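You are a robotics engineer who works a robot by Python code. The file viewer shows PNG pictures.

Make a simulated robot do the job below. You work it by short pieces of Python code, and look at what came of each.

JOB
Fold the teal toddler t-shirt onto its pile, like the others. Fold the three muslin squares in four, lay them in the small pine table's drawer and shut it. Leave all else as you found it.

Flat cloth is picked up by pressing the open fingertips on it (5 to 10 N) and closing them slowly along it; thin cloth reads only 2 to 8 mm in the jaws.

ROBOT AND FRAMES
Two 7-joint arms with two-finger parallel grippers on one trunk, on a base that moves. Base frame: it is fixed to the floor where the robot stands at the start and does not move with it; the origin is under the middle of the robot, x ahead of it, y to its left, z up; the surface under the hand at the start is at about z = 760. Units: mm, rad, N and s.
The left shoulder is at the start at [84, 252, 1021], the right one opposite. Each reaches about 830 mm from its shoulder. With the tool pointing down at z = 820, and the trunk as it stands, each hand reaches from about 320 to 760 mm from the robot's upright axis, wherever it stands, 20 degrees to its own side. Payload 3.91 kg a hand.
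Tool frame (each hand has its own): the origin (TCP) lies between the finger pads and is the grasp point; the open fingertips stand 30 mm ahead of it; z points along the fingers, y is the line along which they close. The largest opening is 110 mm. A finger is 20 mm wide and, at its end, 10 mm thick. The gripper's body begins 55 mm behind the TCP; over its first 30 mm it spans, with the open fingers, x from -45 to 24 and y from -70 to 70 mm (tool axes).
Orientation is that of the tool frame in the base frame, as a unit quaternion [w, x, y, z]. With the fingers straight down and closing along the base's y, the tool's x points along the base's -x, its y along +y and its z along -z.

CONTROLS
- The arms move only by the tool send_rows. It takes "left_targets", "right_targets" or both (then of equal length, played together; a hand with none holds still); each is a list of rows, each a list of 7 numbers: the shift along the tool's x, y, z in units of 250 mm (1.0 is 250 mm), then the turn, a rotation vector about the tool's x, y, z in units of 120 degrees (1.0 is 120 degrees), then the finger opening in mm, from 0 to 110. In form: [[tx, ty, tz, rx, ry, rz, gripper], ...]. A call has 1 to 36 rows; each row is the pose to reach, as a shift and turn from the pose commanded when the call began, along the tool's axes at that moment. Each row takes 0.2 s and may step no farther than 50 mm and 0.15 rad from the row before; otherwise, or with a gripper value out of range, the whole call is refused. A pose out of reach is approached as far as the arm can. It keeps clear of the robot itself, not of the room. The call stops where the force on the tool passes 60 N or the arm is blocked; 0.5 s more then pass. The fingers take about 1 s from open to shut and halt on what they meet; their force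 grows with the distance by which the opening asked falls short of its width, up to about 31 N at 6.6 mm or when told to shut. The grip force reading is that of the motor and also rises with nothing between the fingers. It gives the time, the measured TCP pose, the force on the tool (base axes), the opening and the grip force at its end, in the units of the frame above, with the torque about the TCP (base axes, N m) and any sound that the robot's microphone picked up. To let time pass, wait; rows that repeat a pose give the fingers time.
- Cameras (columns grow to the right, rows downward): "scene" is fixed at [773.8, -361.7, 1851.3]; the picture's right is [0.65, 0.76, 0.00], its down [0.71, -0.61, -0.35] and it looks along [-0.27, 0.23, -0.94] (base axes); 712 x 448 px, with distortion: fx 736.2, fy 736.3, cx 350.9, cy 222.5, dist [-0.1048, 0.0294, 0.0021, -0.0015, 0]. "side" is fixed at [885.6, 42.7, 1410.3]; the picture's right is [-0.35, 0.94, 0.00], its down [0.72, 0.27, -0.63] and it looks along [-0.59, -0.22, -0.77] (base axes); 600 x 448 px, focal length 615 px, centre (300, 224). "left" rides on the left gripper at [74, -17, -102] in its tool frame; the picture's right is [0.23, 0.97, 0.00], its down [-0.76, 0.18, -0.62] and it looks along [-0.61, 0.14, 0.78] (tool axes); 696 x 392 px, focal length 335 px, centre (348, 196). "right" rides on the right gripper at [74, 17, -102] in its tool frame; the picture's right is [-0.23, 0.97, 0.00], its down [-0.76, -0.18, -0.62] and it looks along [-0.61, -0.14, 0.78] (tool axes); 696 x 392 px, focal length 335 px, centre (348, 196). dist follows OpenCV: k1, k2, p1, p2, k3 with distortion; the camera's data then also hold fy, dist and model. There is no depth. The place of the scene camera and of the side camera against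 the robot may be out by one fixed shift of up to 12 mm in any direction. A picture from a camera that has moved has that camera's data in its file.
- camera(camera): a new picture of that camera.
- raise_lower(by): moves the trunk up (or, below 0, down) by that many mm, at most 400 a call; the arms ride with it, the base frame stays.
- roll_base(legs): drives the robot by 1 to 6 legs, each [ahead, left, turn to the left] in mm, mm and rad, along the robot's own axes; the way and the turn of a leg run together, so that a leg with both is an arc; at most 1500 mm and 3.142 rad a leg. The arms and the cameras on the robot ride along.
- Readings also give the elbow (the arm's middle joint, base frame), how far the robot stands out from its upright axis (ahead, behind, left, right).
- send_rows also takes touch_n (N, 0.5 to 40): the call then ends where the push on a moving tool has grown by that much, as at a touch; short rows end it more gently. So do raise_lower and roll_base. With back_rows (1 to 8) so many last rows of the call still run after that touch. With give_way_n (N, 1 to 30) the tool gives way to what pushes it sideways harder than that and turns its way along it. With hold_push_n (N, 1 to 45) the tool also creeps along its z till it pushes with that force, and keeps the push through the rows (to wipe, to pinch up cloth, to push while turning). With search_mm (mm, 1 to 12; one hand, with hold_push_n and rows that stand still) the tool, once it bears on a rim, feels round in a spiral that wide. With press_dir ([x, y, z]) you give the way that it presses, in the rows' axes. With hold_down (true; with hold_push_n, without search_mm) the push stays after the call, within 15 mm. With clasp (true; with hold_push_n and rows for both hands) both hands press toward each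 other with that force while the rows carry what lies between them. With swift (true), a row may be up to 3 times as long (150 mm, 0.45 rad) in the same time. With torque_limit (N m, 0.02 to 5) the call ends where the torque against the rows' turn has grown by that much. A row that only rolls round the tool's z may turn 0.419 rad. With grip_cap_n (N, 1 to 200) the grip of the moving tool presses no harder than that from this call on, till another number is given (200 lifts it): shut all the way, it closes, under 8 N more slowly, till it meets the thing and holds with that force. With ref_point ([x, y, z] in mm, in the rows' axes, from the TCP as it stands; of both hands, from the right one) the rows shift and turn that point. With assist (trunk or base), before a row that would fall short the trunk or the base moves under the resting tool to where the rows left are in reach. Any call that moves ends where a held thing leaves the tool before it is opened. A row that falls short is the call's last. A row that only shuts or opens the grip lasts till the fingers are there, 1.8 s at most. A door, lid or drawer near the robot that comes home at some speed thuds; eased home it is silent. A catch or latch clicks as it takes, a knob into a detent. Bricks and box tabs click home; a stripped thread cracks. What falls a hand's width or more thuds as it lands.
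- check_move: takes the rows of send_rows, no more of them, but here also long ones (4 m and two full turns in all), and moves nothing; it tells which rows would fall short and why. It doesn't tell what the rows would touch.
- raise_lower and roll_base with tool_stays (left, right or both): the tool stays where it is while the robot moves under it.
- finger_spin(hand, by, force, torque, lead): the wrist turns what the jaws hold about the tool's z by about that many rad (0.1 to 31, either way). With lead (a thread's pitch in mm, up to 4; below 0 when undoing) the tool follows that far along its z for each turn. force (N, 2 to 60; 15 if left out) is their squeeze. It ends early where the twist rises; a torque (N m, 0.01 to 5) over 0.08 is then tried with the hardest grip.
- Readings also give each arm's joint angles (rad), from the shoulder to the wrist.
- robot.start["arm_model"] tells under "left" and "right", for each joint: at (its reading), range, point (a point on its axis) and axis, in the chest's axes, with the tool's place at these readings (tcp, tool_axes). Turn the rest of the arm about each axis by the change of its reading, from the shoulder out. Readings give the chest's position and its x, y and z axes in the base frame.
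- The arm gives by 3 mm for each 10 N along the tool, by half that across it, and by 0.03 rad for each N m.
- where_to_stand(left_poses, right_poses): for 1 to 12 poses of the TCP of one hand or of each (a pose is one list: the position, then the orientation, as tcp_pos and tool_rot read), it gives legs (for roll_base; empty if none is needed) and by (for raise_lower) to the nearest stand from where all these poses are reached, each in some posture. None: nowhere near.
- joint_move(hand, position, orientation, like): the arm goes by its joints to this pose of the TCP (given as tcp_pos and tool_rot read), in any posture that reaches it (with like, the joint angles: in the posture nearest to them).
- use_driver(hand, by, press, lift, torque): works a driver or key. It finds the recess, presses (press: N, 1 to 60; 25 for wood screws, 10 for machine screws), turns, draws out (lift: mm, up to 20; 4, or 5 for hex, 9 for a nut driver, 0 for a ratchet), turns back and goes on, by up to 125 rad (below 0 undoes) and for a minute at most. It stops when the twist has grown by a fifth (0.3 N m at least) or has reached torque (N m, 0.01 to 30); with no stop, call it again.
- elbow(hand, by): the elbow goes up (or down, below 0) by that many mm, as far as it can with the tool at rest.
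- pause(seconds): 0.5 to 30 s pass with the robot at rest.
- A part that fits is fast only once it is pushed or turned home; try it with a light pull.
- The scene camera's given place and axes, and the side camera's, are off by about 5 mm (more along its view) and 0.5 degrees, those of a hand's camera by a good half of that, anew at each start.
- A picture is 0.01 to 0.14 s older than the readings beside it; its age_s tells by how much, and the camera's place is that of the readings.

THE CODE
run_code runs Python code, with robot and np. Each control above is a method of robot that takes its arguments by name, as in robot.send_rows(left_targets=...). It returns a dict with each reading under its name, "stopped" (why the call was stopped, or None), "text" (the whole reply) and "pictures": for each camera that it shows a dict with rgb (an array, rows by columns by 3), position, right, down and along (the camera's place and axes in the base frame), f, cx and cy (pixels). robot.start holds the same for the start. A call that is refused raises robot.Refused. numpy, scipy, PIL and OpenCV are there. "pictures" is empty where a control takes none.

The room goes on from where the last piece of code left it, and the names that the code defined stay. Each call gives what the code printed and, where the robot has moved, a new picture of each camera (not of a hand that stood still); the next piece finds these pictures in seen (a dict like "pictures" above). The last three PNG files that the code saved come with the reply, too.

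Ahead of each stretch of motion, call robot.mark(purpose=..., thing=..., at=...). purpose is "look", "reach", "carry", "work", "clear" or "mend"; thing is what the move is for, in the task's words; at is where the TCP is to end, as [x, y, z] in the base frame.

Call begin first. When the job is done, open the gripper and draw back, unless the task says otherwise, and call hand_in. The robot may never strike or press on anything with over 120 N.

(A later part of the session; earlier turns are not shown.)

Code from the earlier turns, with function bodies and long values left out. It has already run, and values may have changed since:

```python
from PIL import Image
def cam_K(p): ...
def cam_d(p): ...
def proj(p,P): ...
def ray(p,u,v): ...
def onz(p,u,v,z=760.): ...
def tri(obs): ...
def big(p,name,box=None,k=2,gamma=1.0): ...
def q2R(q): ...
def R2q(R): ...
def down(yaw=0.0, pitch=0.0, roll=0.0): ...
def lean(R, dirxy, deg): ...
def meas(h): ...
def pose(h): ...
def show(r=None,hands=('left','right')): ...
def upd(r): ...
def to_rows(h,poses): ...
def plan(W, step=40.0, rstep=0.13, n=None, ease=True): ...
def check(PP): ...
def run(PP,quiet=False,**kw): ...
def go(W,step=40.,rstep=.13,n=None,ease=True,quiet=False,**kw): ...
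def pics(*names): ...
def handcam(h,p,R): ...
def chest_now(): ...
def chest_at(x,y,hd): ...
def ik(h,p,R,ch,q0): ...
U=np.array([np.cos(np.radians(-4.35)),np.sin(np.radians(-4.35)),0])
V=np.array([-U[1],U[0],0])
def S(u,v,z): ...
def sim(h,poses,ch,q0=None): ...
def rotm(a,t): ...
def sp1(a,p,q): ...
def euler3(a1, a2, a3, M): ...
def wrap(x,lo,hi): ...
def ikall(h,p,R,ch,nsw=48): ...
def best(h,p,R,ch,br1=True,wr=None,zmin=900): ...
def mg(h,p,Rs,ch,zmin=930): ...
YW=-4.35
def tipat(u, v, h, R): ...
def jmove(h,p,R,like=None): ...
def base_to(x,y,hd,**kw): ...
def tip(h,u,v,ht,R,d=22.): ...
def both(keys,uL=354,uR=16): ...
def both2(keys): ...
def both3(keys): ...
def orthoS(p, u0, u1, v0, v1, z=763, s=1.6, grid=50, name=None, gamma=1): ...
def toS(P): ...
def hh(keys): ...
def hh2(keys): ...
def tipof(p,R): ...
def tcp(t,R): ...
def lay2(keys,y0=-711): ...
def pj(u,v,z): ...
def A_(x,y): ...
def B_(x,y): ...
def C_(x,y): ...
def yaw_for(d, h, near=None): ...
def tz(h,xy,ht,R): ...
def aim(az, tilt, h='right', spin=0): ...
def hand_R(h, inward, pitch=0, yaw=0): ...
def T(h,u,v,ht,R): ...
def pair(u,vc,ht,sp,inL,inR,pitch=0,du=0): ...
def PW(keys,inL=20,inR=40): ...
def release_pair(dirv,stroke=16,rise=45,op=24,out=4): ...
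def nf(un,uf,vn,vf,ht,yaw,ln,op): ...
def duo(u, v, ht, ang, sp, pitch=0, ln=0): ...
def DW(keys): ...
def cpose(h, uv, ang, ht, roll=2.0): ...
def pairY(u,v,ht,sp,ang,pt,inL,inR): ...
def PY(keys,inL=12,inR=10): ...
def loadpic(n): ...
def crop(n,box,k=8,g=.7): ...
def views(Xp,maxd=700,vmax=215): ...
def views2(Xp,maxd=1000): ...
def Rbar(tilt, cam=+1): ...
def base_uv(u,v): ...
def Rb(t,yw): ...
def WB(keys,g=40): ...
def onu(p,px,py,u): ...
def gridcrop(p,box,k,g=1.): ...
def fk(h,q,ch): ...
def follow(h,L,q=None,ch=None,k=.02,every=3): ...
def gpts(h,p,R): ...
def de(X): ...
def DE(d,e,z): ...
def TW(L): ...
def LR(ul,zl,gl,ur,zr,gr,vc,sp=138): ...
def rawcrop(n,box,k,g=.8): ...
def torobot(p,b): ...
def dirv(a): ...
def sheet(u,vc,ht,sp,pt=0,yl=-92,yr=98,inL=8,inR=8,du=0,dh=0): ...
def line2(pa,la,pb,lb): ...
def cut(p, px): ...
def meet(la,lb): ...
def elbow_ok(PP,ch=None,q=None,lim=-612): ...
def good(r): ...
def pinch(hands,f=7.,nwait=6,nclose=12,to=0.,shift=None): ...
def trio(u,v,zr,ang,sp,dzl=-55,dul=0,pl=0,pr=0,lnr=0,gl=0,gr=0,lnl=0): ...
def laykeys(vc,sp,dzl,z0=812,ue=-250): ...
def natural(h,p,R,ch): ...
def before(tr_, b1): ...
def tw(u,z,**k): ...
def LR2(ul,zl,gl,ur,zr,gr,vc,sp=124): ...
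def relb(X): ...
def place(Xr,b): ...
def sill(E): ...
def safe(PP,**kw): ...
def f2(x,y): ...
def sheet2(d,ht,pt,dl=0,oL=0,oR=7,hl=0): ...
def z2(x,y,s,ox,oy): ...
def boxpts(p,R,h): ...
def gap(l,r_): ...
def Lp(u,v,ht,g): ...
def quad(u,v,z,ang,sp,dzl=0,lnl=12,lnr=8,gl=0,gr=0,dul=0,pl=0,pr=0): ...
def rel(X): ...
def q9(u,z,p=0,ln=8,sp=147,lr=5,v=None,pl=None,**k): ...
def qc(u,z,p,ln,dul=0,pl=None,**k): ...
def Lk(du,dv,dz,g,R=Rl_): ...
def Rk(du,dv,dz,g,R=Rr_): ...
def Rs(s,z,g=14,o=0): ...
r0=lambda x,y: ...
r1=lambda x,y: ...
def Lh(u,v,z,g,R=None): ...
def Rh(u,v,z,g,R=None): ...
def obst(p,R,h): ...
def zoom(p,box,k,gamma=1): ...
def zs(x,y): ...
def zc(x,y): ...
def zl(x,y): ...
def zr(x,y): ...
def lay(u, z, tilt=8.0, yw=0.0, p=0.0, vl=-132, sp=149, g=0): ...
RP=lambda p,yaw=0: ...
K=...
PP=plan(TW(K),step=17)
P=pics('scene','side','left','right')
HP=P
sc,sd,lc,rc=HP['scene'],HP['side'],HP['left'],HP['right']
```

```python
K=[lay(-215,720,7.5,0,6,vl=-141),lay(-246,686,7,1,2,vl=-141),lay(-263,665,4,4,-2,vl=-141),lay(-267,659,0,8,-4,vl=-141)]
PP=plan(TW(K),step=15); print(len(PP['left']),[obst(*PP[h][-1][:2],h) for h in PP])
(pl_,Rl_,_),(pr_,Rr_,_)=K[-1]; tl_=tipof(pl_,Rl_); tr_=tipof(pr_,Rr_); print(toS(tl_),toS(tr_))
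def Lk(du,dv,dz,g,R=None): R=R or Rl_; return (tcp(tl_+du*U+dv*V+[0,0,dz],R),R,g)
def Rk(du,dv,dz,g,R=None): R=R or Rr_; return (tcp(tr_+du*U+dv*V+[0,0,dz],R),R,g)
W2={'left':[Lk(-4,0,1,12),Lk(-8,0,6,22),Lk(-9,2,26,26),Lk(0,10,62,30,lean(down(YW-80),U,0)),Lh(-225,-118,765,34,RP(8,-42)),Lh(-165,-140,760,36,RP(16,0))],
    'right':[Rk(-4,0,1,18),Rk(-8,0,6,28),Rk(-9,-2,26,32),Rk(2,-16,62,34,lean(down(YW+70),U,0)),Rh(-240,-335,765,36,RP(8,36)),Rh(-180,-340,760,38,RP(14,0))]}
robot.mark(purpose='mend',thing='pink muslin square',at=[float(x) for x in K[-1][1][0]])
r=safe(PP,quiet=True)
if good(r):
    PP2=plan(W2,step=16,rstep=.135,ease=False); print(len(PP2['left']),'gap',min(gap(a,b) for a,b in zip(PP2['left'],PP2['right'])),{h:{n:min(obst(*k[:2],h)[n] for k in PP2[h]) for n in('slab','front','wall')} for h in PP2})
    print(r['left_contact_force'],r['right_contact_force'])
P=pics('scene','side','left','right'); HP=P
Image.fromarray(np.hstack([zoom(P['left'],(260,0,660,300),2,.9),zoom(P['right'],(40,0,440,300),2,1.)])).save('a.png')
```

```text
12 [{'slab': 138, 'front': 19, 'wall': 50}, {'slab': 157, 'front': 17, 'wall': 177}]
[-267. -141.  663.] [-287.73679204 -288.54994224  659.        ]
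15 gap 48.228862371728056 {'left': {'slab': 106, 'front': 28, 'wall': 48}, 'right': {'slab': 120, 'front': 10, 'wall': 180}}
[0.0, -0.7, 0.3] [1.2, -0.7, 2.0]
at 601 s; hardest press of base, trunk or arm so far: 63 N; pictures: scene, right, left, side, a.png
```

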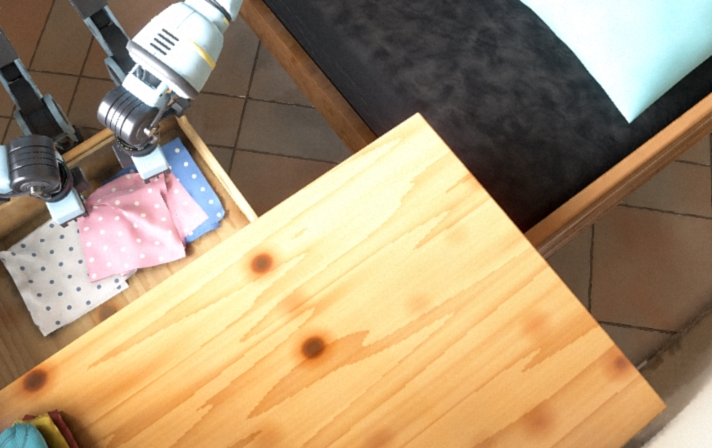

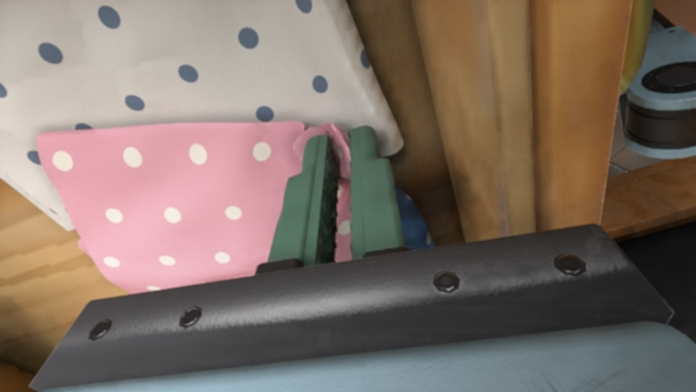

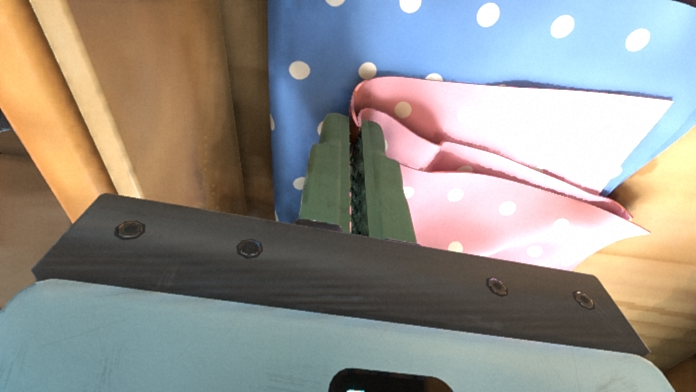

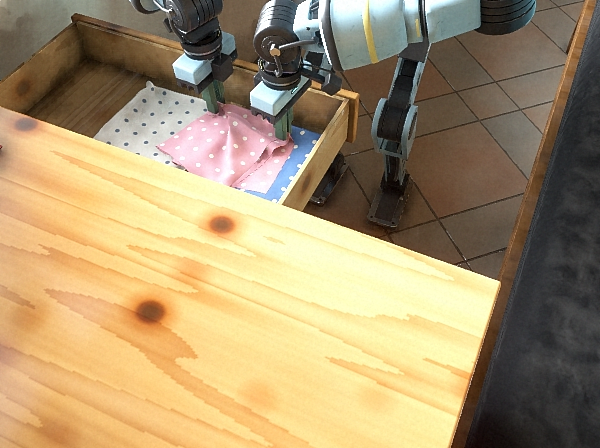

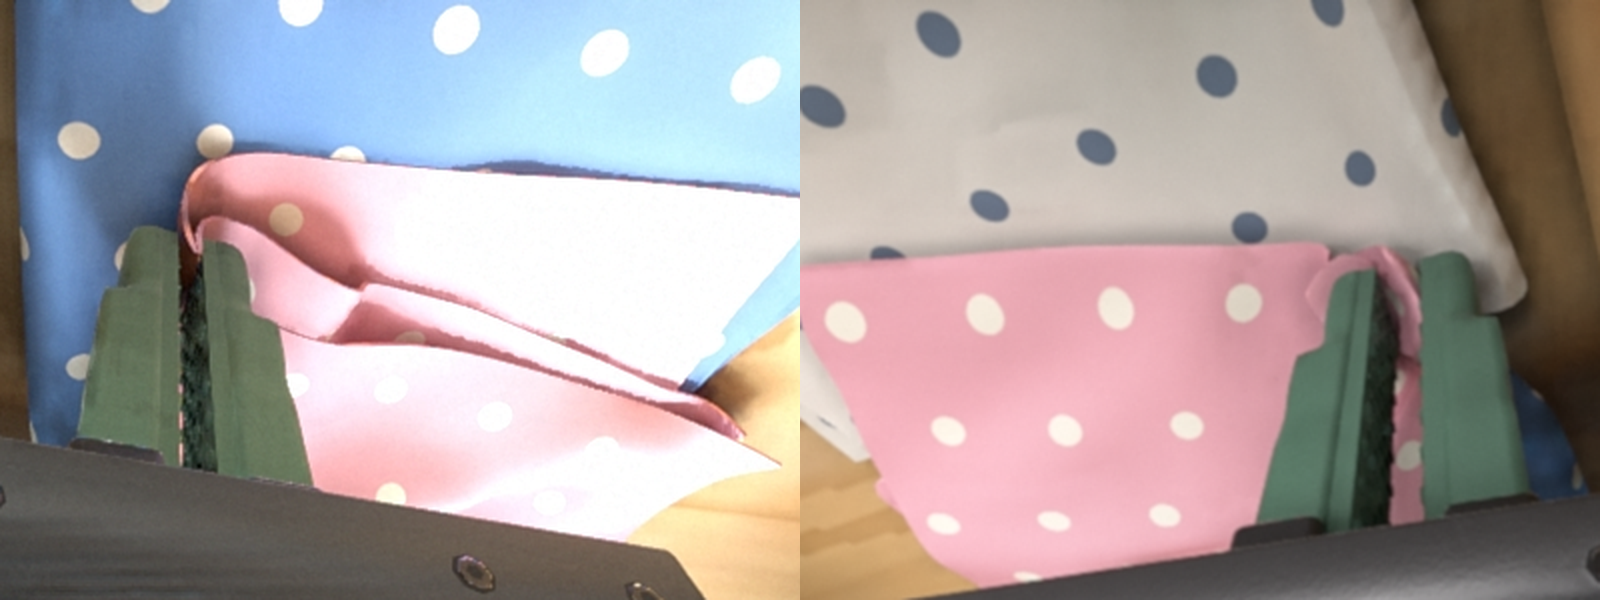

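```python
W2['right'][0]=Rk(-2,0,2,18); W2['right'][1]=Rk(-5,0,8,28); W2['right'][2]=Rk(-6,-2,28,32)
PP2=plan(W2,step=16,rstep=.135,ease=False); print({h:min(obst(*k[:2],h)['front'] for k in PP2[h]) for h in PP2})
o=follow('right',PP2['right'],every=4)
robot.mark(purpose='mend',thing='pink muslin square',at=[float(x) for x in W2['right'][-1][0]])
r=safe(PP2)
P=pics('scene','side','left','right'); HP=P
Image.fromarray(np.hstack([orthoS(P['left'],-320,-50,-380,-70,z=655,s=2.4,grid=20,gamma=1.),orthoS(P['right'],-320,-50,-380,-70,z=655,s=2.4,grid=20,gamma=1.)])).save('a.png')
```

```text
{'left': 28, 'right': 13}
0 [1.86, 0.59, -1.57, 1.8, 1.35, -1.45, -0.21] err 0 0.00 elb [-409.0, -573.0, 934.0]
4 [1.94, 0.65, -1.52, 1.9, 1.35, -1.54, 0.1] err 0 0.00 elb [-412.0, -591.0, 961.0]
8 [1.98, 0.7, -1.45, 1.88, 1.31, -1.55, 0.49] err 0 0.00 elb [-420.0, -606.0, 975.0]
12 [1.95, 0.68, -1.42, 1.79, 1.23, -1.52, 0.86] err 0 0.00 elb [-417.0, -600.0, 969.0]
14 [1.94, 0.65, -1.4, 1.72, 1.18, -1.5, 1.05] err 0 0.00 elb [-412.0, -591.0, 963.0]
NOT RUN: elbow near sill 100
at 601 s; hardest press of base, trunk or arm so far: 63 N; pictures: scene, side, a.png
```

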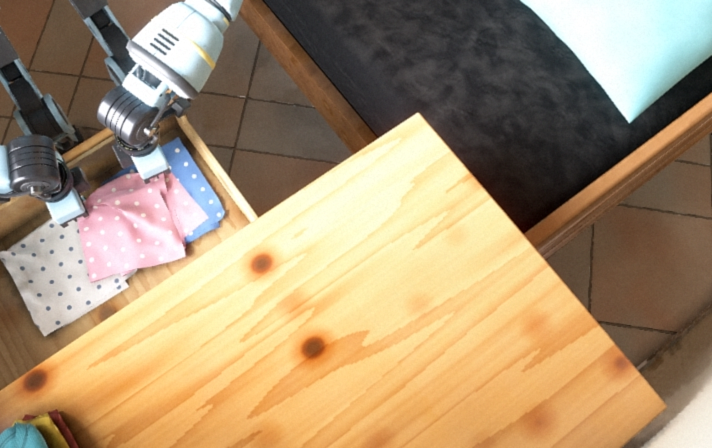

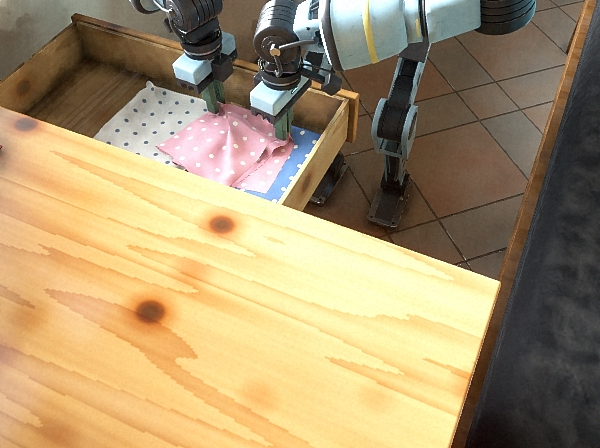

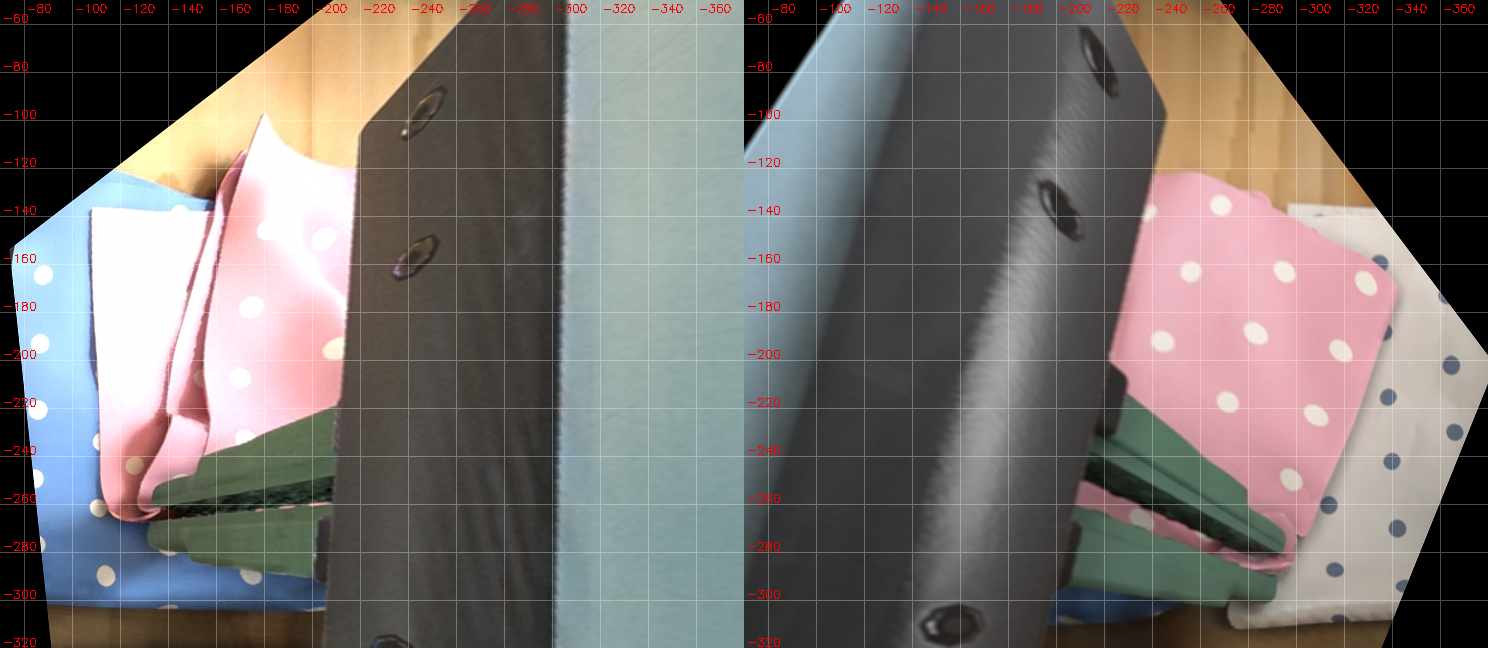

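```python
W2={'left':[Lk(-4,0,1,12),Lk(-8,0,6,22),Lk(-9,2,26,26),Lk(0,12,62,30,lean(down(YW-82),U,0)),Lh(-222,-108,765,34,RP(8,-44)),Lh(-160,-140,755,36,RP(16,0))],
    'right':[Rk(-2,0,2,18),Rk(-5,0,8,28),Rk(-6,0,28,32),Rk(6,-2,62,34,lean(down(YW+74),U,0)),Rh(-228,-303,765,36,RP(6,38)),Rh(-172,-322,755,38,RP(10,0))]}
PP2=plan(W2,step=16,rstep=.135,ease=False); print('gap',min(gap(a,b) for a,b in zip(PP2['left'],PP2['right'])),{h:min(obst(*k[:2],h)['front'] for k in PP2[h]) for h in PP2})
o=follow('right',PP2['right'],every=4)
robot.mark(purpose='mend',thing='pink muslin square',at=[float(x) for x in W2['right'][-1][0]])
r=safe(PP2)
P=pics('scene','side','left','right'); HP=P
Image.fromarray(np.hstack([orthoS(P['left'],-320,-50,-380,-70,z=655,s=2.4,grid=20,gamma=1.),orthoS(P['right'],-320,-50,-380,-70,z=655,s=2.4,grid=20,gamma=1.)])).save('a.png')
```

```text
gap 31.097426152442416 {'left': 27, 'right': 13}
0 [1.86, 0.59, -1.57, 1.79, 1.35, -1.45, -0.21] err 0 0.00 elb [-409.0, -573.0, 933.0]
4 [1.94, 0.59, -1.52, 1.85, 1.36, -1.54, 0.02] err 0 0.00 elb [-403.0, -574.0, 960.0]
8 [1.99, 0.59, -1.46, 1.79, 1.34, -1.57, 0.41] err 0 0.00 elb [-400.0, -574.0, 974.0]
12 [1.97, 0.58, -1.43, 1.68, 1.29, -1.55, 0.76] err 0 0.00 elb [-399.0, -571.0, 971.0]
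15 [1.95, 0.57, -1.41, 1.6, 1.24, -1.52, 1.01] err 0 0.00 elb [-398.0, -567.0, 964.0]
t 604.9 stopped: None base [-365.6, -245.3, -0.08] out [630.0, 320.0, 360.0, 480.0] chest [-297.7, -251.7, 1036.6]
  left pos [239.1, -271.1, 787.8] z [ 0.27 -0.02 -0.96] y [ 0.07  1.   -0.  ] F [-0.1, -0.5, 0.2] w 34.8 g 0.1 elb [70.9, 17.0, 1007.1] q [2.13, 0.22, -1.67, 1.42, 1.28, -1.36, 1.25]
  right pos [217.3, -451.1, 782.7] z [ 0.16 -0.01 -0.99] y [0.07 1.   0.  ] F [0.7, -0.1, 0.6] w 37.4 g 0.0 elb [-21.9, -677.9, 963.0] q [1.95, 0.56, -1.41, 1.58, 1.24, -1.52, 1.0]
   left joints allow a turn about the tool's z of: [4.189, -2.443] | right joints allow a turn about the tool's z of: [2.094, -4.014] | hardest press of base, trunk or arm so far: 63 N | stops so far: 1
at 605 s; hardest press of base, trunk or arm so far: 63 N; pictures: scene, right, left, side, a.png
```

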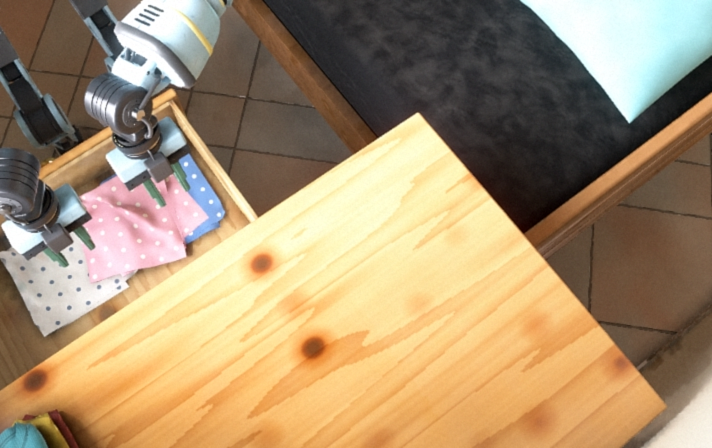

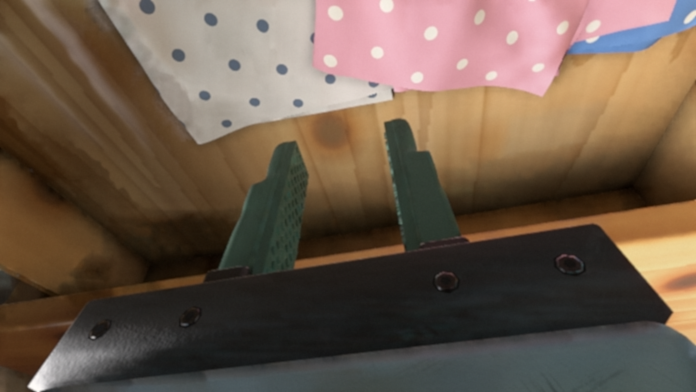

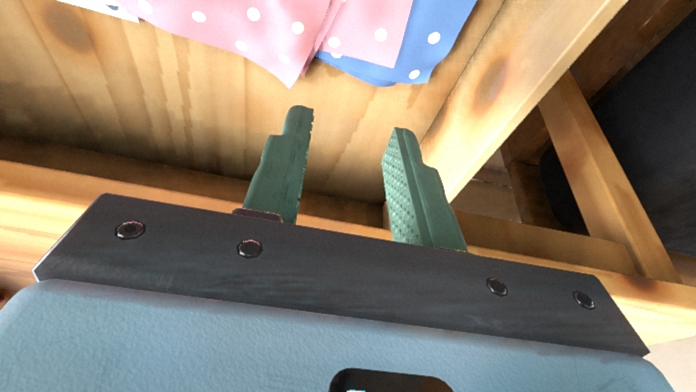

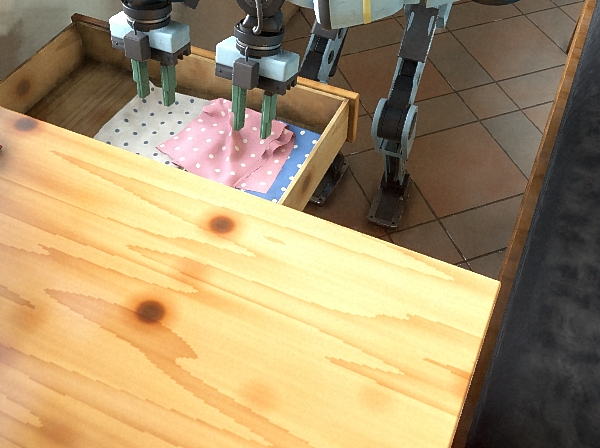

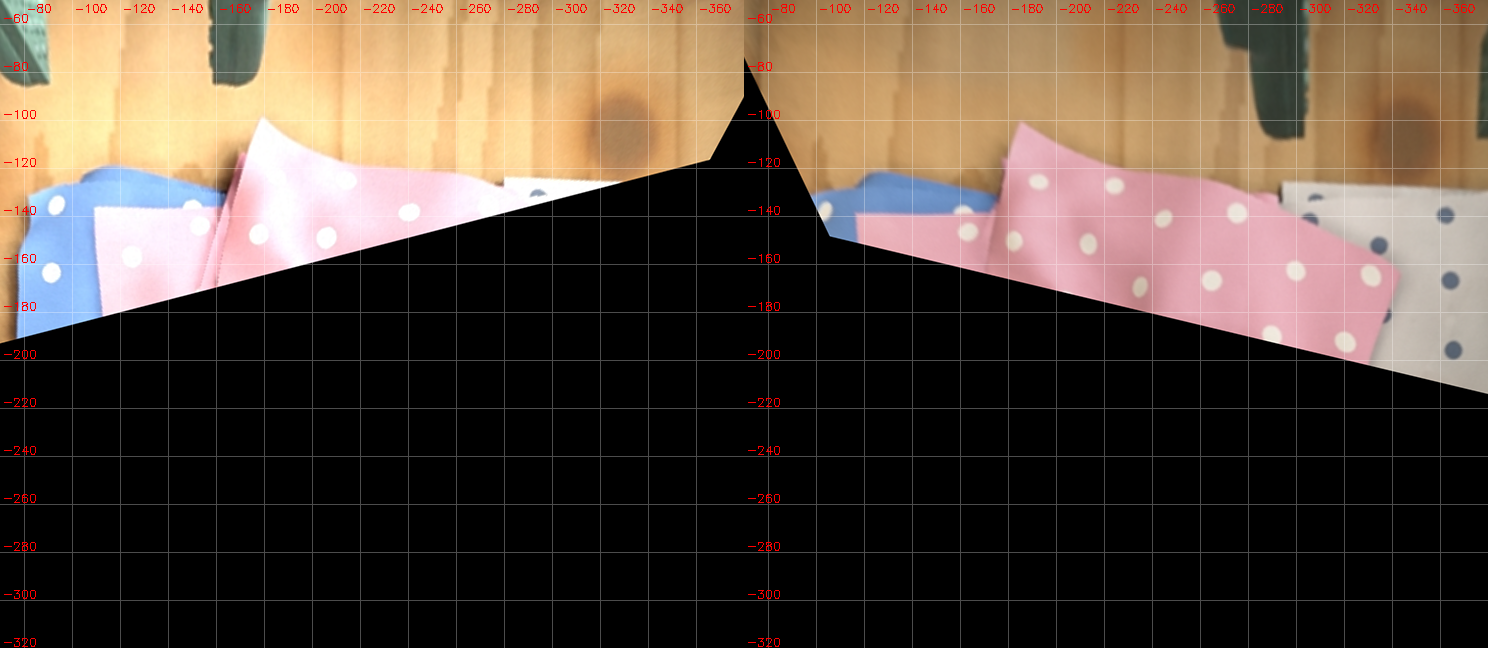

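```python
sc,sd,lc,rc=HP['scene'],HP['side'],HP['left'],HP['right']
Image.fromarray(np.hstack([orthoS(sc,-340,-80,-380,-70,z=660,s=2.6,grid=20,gamma=1.8),orthoS(sd,-340,-80,-380,-70,z=660,s=2.6,grid=20,gamma=1.4)])).save('a.png')
Image.fromarray(np.vstack([zoom(lc,(130,0,450,110),5,1.5),zoom(rc,(300,0,620,110),5,1.)])).save('b.png')
Image.fromarray(zoom(sd,(145,85,325,210),8,1.5)).save('c.png')
```

```text
at 605 s; hardest press of base, trunk or arm so far: 63 N; pictures: a.png, b.png, c.png
```

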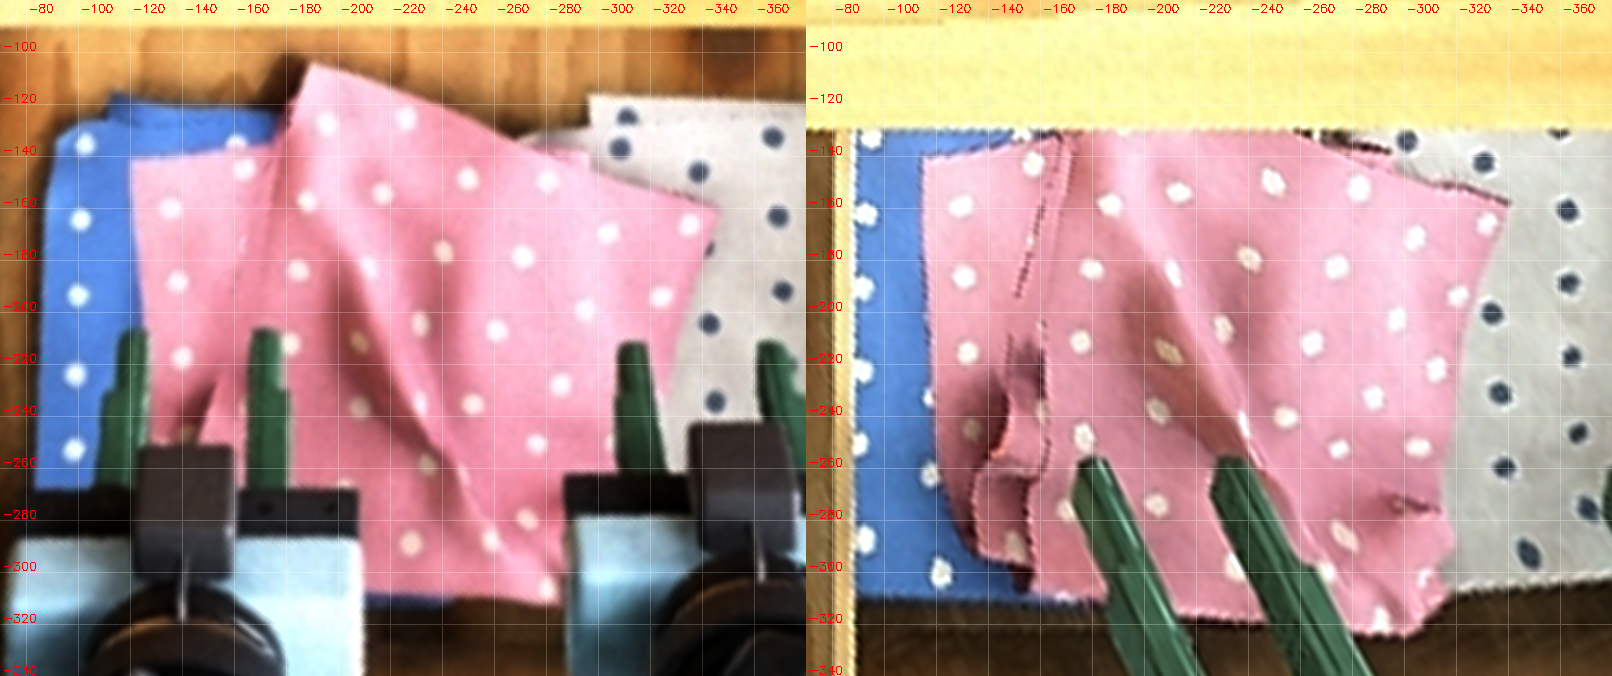

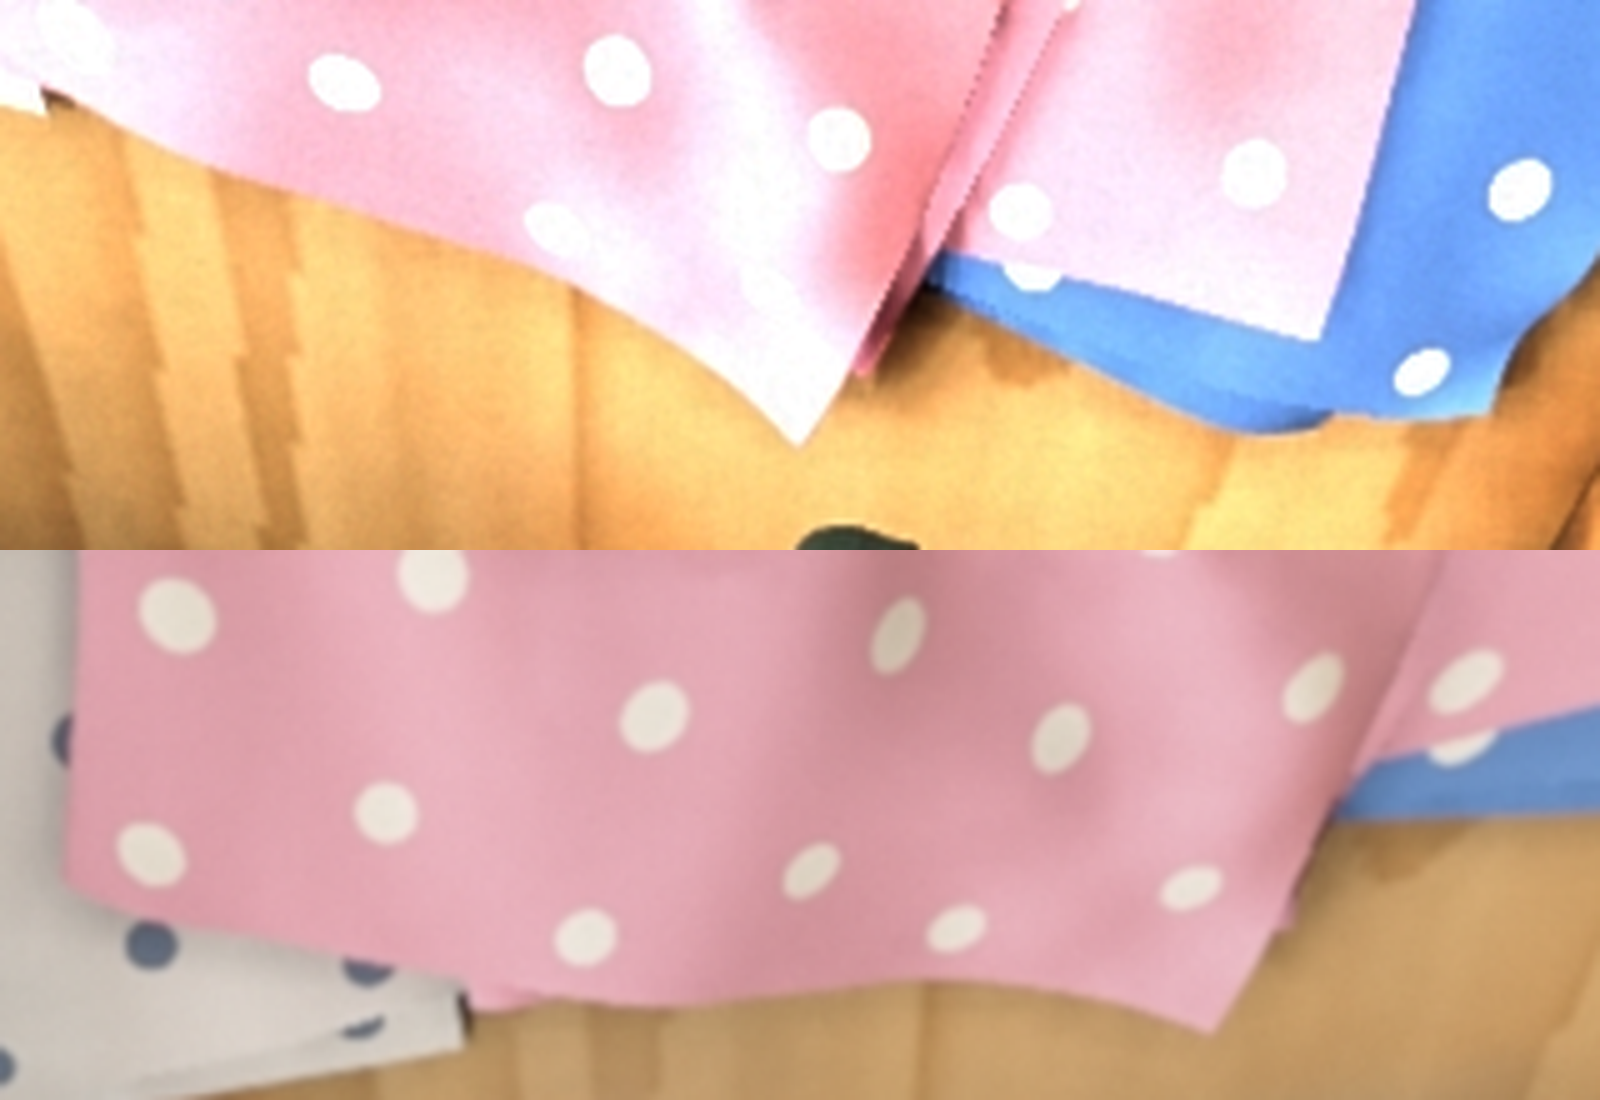

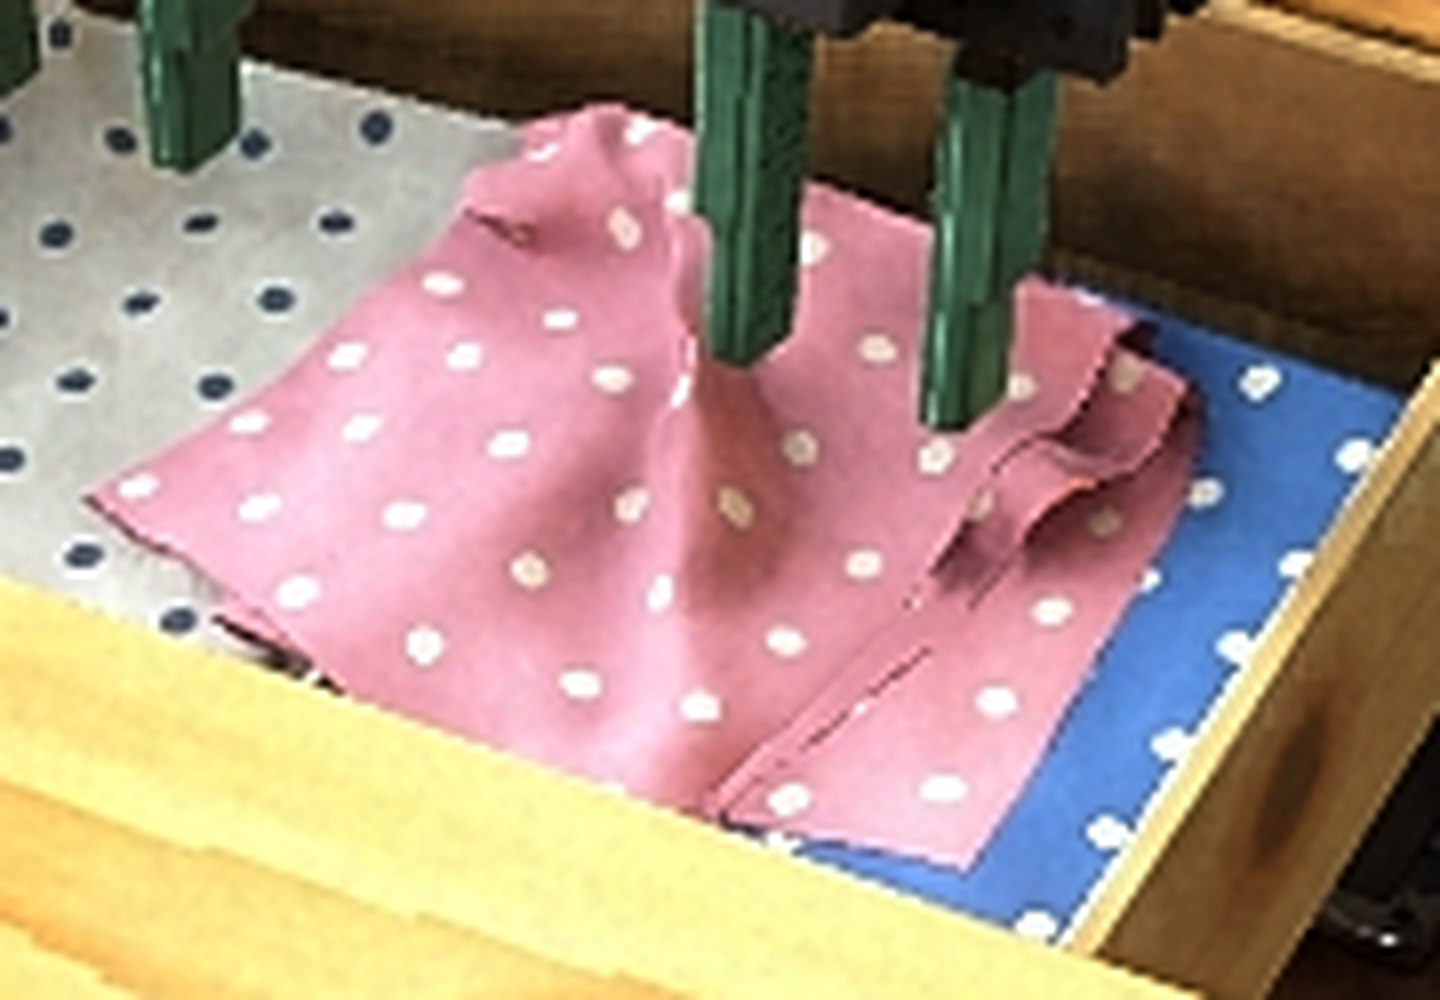

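```python
def zl(x,y): return z2(x,y,5,130,0)
def zr(x,y): return z2(x,y-550,5,300,0)
def so(x,y,p=sc,off=0,z=660): # point in my ortho picture -> pixel of that camera
    return tuple(proj(p,S(-80-y/2.6,-70-(x-off)/2.6,z))[0])
pts={'topL outer':[(lc,*zl(800,445)),(rc,*zr(1213,1034)),(sc,*so(310,62))],
'topL inner':[(lc,*zl(865,374)),(rc,*zr(1293,930))],
'dotA':[(lc,*zl(768,285)),(rc,*zr(1191,888)),(sc,*so(327,125))],
'dotA2':[(lc,*zl(838,138)),(rc,*zr(1313,688)),(sc,*so(307,201))],
'dotB':[(lc,*zl(556,228)),(rc,*zr(957,928)),(sc,*so(406,119))],
'dotB2':[(lc,*zl(617,70)),(rc,*zr(1061,738)),(sc,*so(382,194))],
'dotC':[(lc,*zl(344,82)),(rc,*zr(811,871)),(sc,*so(468,178))],
'botdot':[(lc,*zl(1020,210)),(rc,*zr(1467,682)),(sc,*so(244,168))],
'white corner':[(lc,*zl(48,117)),(rc,*zr(466,1047)),(sc,*so(589,96))],
'topR':[(rc,*zr(65,882)),(sc,*so(718,210)),(sd,*z2(84,495,8,145,85))],
'dotR':[(rc,*zr(152,855)),(sc,*so(689,225)),(sd,*z2(137,487,8,145,85))],
'dotR2':[(rc,*zr(177,616)),(sc,*so(661,297)),(sd,*z2(247,423,8,145,85))],
'dotS':[(rc,*zr(386,813)),(sc,*so(609,233)),(sd,*z2(259,507,8,145,85))],
'wdot':[(rc,*zr(152,945)),(sc,*so(698,172)),(sd,*z2(84,556,8,145,85))],
'botR':[(rc,*zr(470,1008)),(sc,*so(589,152)),(sd,*z2(215,617,8,145,85))],
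'botL':[(lc,*zl(1320,340)),(sc,*so(131,159)),(sd,*z2(968,870,8,145,85))],
}
for k,o in pts.items():
    X,e=tri(o); s=f'{k:13s} {toS(X).round(1)}'
    if len(o)==3: s+=f'  first two {toS(tri(o[:2])[0]).round(1)}  last two {toS(tri(o[1:])[0]).round(1)}'
    print(s)
for nm,a,b in[('knot',(75,35),(328,133))]:
    X,e=tri([(lc,*a),(rc,*b)]); print(nm,toS(X).round(1),e)
```

```text
topL outer    [-102.9 -184.7  658.4]  first two [ -92.6 -179.7  645.8]  last two [-104.1 -188.6  660.1]
topL inner    [-107.9 -171.2  645.3]
dotA          [-127.2 -191.5  657.2]  first two [-117.9 -186.8  643.9]  last two [-128.5 -195.4  659.4]
dotA2         [-153.9 -183.8  662.4]  first two [-145.7 -178.6  648.7]  last two [-155.5 -188.   664.3]
dotB          [-126.  -221.6  653.2]  first two [-116.5 -218.4  639.6]  last two [-127.8 -225.5  655.9]
dotB2         [-152.8 -212.2  657.7]  first two [-144.5 -208.5  644. ]  last two [-154.5 -216.4  660.8]
dotC          [-144.6 -244.9  661.4]  first two [-136.2 -242.8  648.7]  last two [-146.6 -248.7  665.1]
botdot        [-145.6 -159.6  654.1]  first two [-137.2 -153.2  640.3]  last two [-146.7 -163.6  655.3]
white corner  [-119.3 -292.5  645.5]  first two [-109.8 -292.8  632.4]  last two [-121.6 -295.6  649.1]
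topR          [-163.3 -345.4  654.1]  first two [-163.3 -345.3  653.8]  last two [-164.5 -347.   652.3]
dotR          [-166.6 -332.8  659.1]  first two [-166.7 -332.8  659.4]  last two [-168.9 -335.3  655.5]
dotR2         [-194.2 -322.1  659.4]  first two [-194.1 -322.2  660.3]  last two [-196.9 -324.5  655.3]
dotS          [-167.6 -301.7  664.7]  first two [-167.5 -301.9  665.2]  last two [-169.9 -303.8  660.9]
wdot          [-150.  -337.4  650.7]  first two [-150.  -337.3  650.8]  last two [-152.  -339.8  647.5]
botR          [-137.  -294.2  662.4]  first two [-137.  -294.7  663.8]  last two [-140.  -296.5  657.4]
botL          [-140.7 -115.1  661.2]  first two [-141.  -115.7  662.8]  last two [-146.2 -119.   651.3]
knot [ -77.6 -355.5  617.8] [array([-0.2, -3.6]), array([0.8, 2.9])]
at 605 s; hardest press of base, trunk or arm so far: 63 N; pictures: none, as the robot has not moved
```

```python
def ax(yaw): a=np.radians(yaw); return np.cos(a)*U+np.sin(a)*V, -np.sin(a)*U+np.cos(a)*V
def HR(yaw,p,ln):
    # yaw rel. table; p: fingers point to the yawed far side; ln>0: fingers point to the yawed left
    f,l=ax(yaw); return lean(lean(down(YW+yaw),l,ln),f,p)
def HL(u,v,z,g,yaw,p,ln): R=HR(yaw,p,ln); return (tcp(S(u,v,z+4),R),R,g)
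def HRr(u,v,z,g,yaw,p,ln): R=HR(yaw,p,ln); return (tcp(S(u,v,z),R),R,g)
W={'left':[HL(-140,-158,715,34,-10,14,-5),HL(-122,-178,680,32,-18,12,-9)],'right':[HRr(-177,-330,712,35,-10,5,-4),HRr(-179,-334,672,32,-18,2,-7)]}
PP=plan(W,step=16); print(len(PP['left']),'gap',min(gap(a,b) for a,b in zip(PP['left'],PP['right'])),{h:obst(*PP[h][-1][:2],h) for h in PP})
o=follow('right',PP['right'],every=3)
robot.mark(purpose='mend',thing='pink muslin square',at=[float(x) for x in W['right'][-1][0]])
r=safe(PP)
P=pics('scene','side','left','right'); HP=P
Image.fromarray(np.hstack([orthoS(P['left'],-200,-80,-250,-100,z=652,s=5,grid=10,gamma=1.3),orthoS(P['right'],-230,-110,-400,-250,z=654,s=5,grid=10,gamma=1.)])).save('a.png')
```

```text
7 gap 25.728138135614465 {'left': {'slab': 21, 'front': 105, 'wall': 35}, 'right': {'slab': 66, 'front': 90, 'wall': 189}}
0 [1.94, 0.56, -1.42, 1.58, 1.23, -1.53, 1.04] err 0 0.00 elb [-397.0, -564.0, 962.0]
3 [1.9, 0.49, -1.45, 1.46, 1.23, -1.57, 1.16] err 0 0.00 elb [-392.0, -545.0, 945.0]
6 [1.85, 0.44, -1.47, 1.34, 1.23, -1.57, 1.22] err 0 0.00 elb [-389.0, -528.0, 930.0]
t 606.8 stopped: None base [-365.7, -245.2, -0.08] out [680.0, 320.0, 320.0, 430.0] chest [-297.8, -251.7, 1037.0]
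  left pos [278.0, -306.0, 712.7] z [ 0.13 -0.22 -0.97] y [ 0.4   0.9  -0.15] F [-0.2, -0.9, -0.2] w 31.9 g 0.1 elb [63.0, -27.0, 953.1] q [1.96, 0.09, -1.62, 0.99, 1.44, -1.14, 0.58]
  right pos [213.8, -459.4, 699.7] z [-0.02 -0.12 -0.99] y [ 0.38  0.92 -0.12] F [0.6, -0.3, 0.8] w 31.5 g 0.1 elb [-10.0, -639.0, 930.0] q [1.85, 0.43, -1.48, 1.32, 1.23, -1.57, 1.22]
   left joints allow a turn about the tool's z of: [3.491, -2.443] | right joints allow a turn about the tool's z of: [2.094, -4.189] | hardest press of base, trunk or arm so far: 63 N | stops so far: 1
at 607 s; hardest press of base, trunk or arm so far: 63 N; pictures: scene, right, left, side, a.png
```

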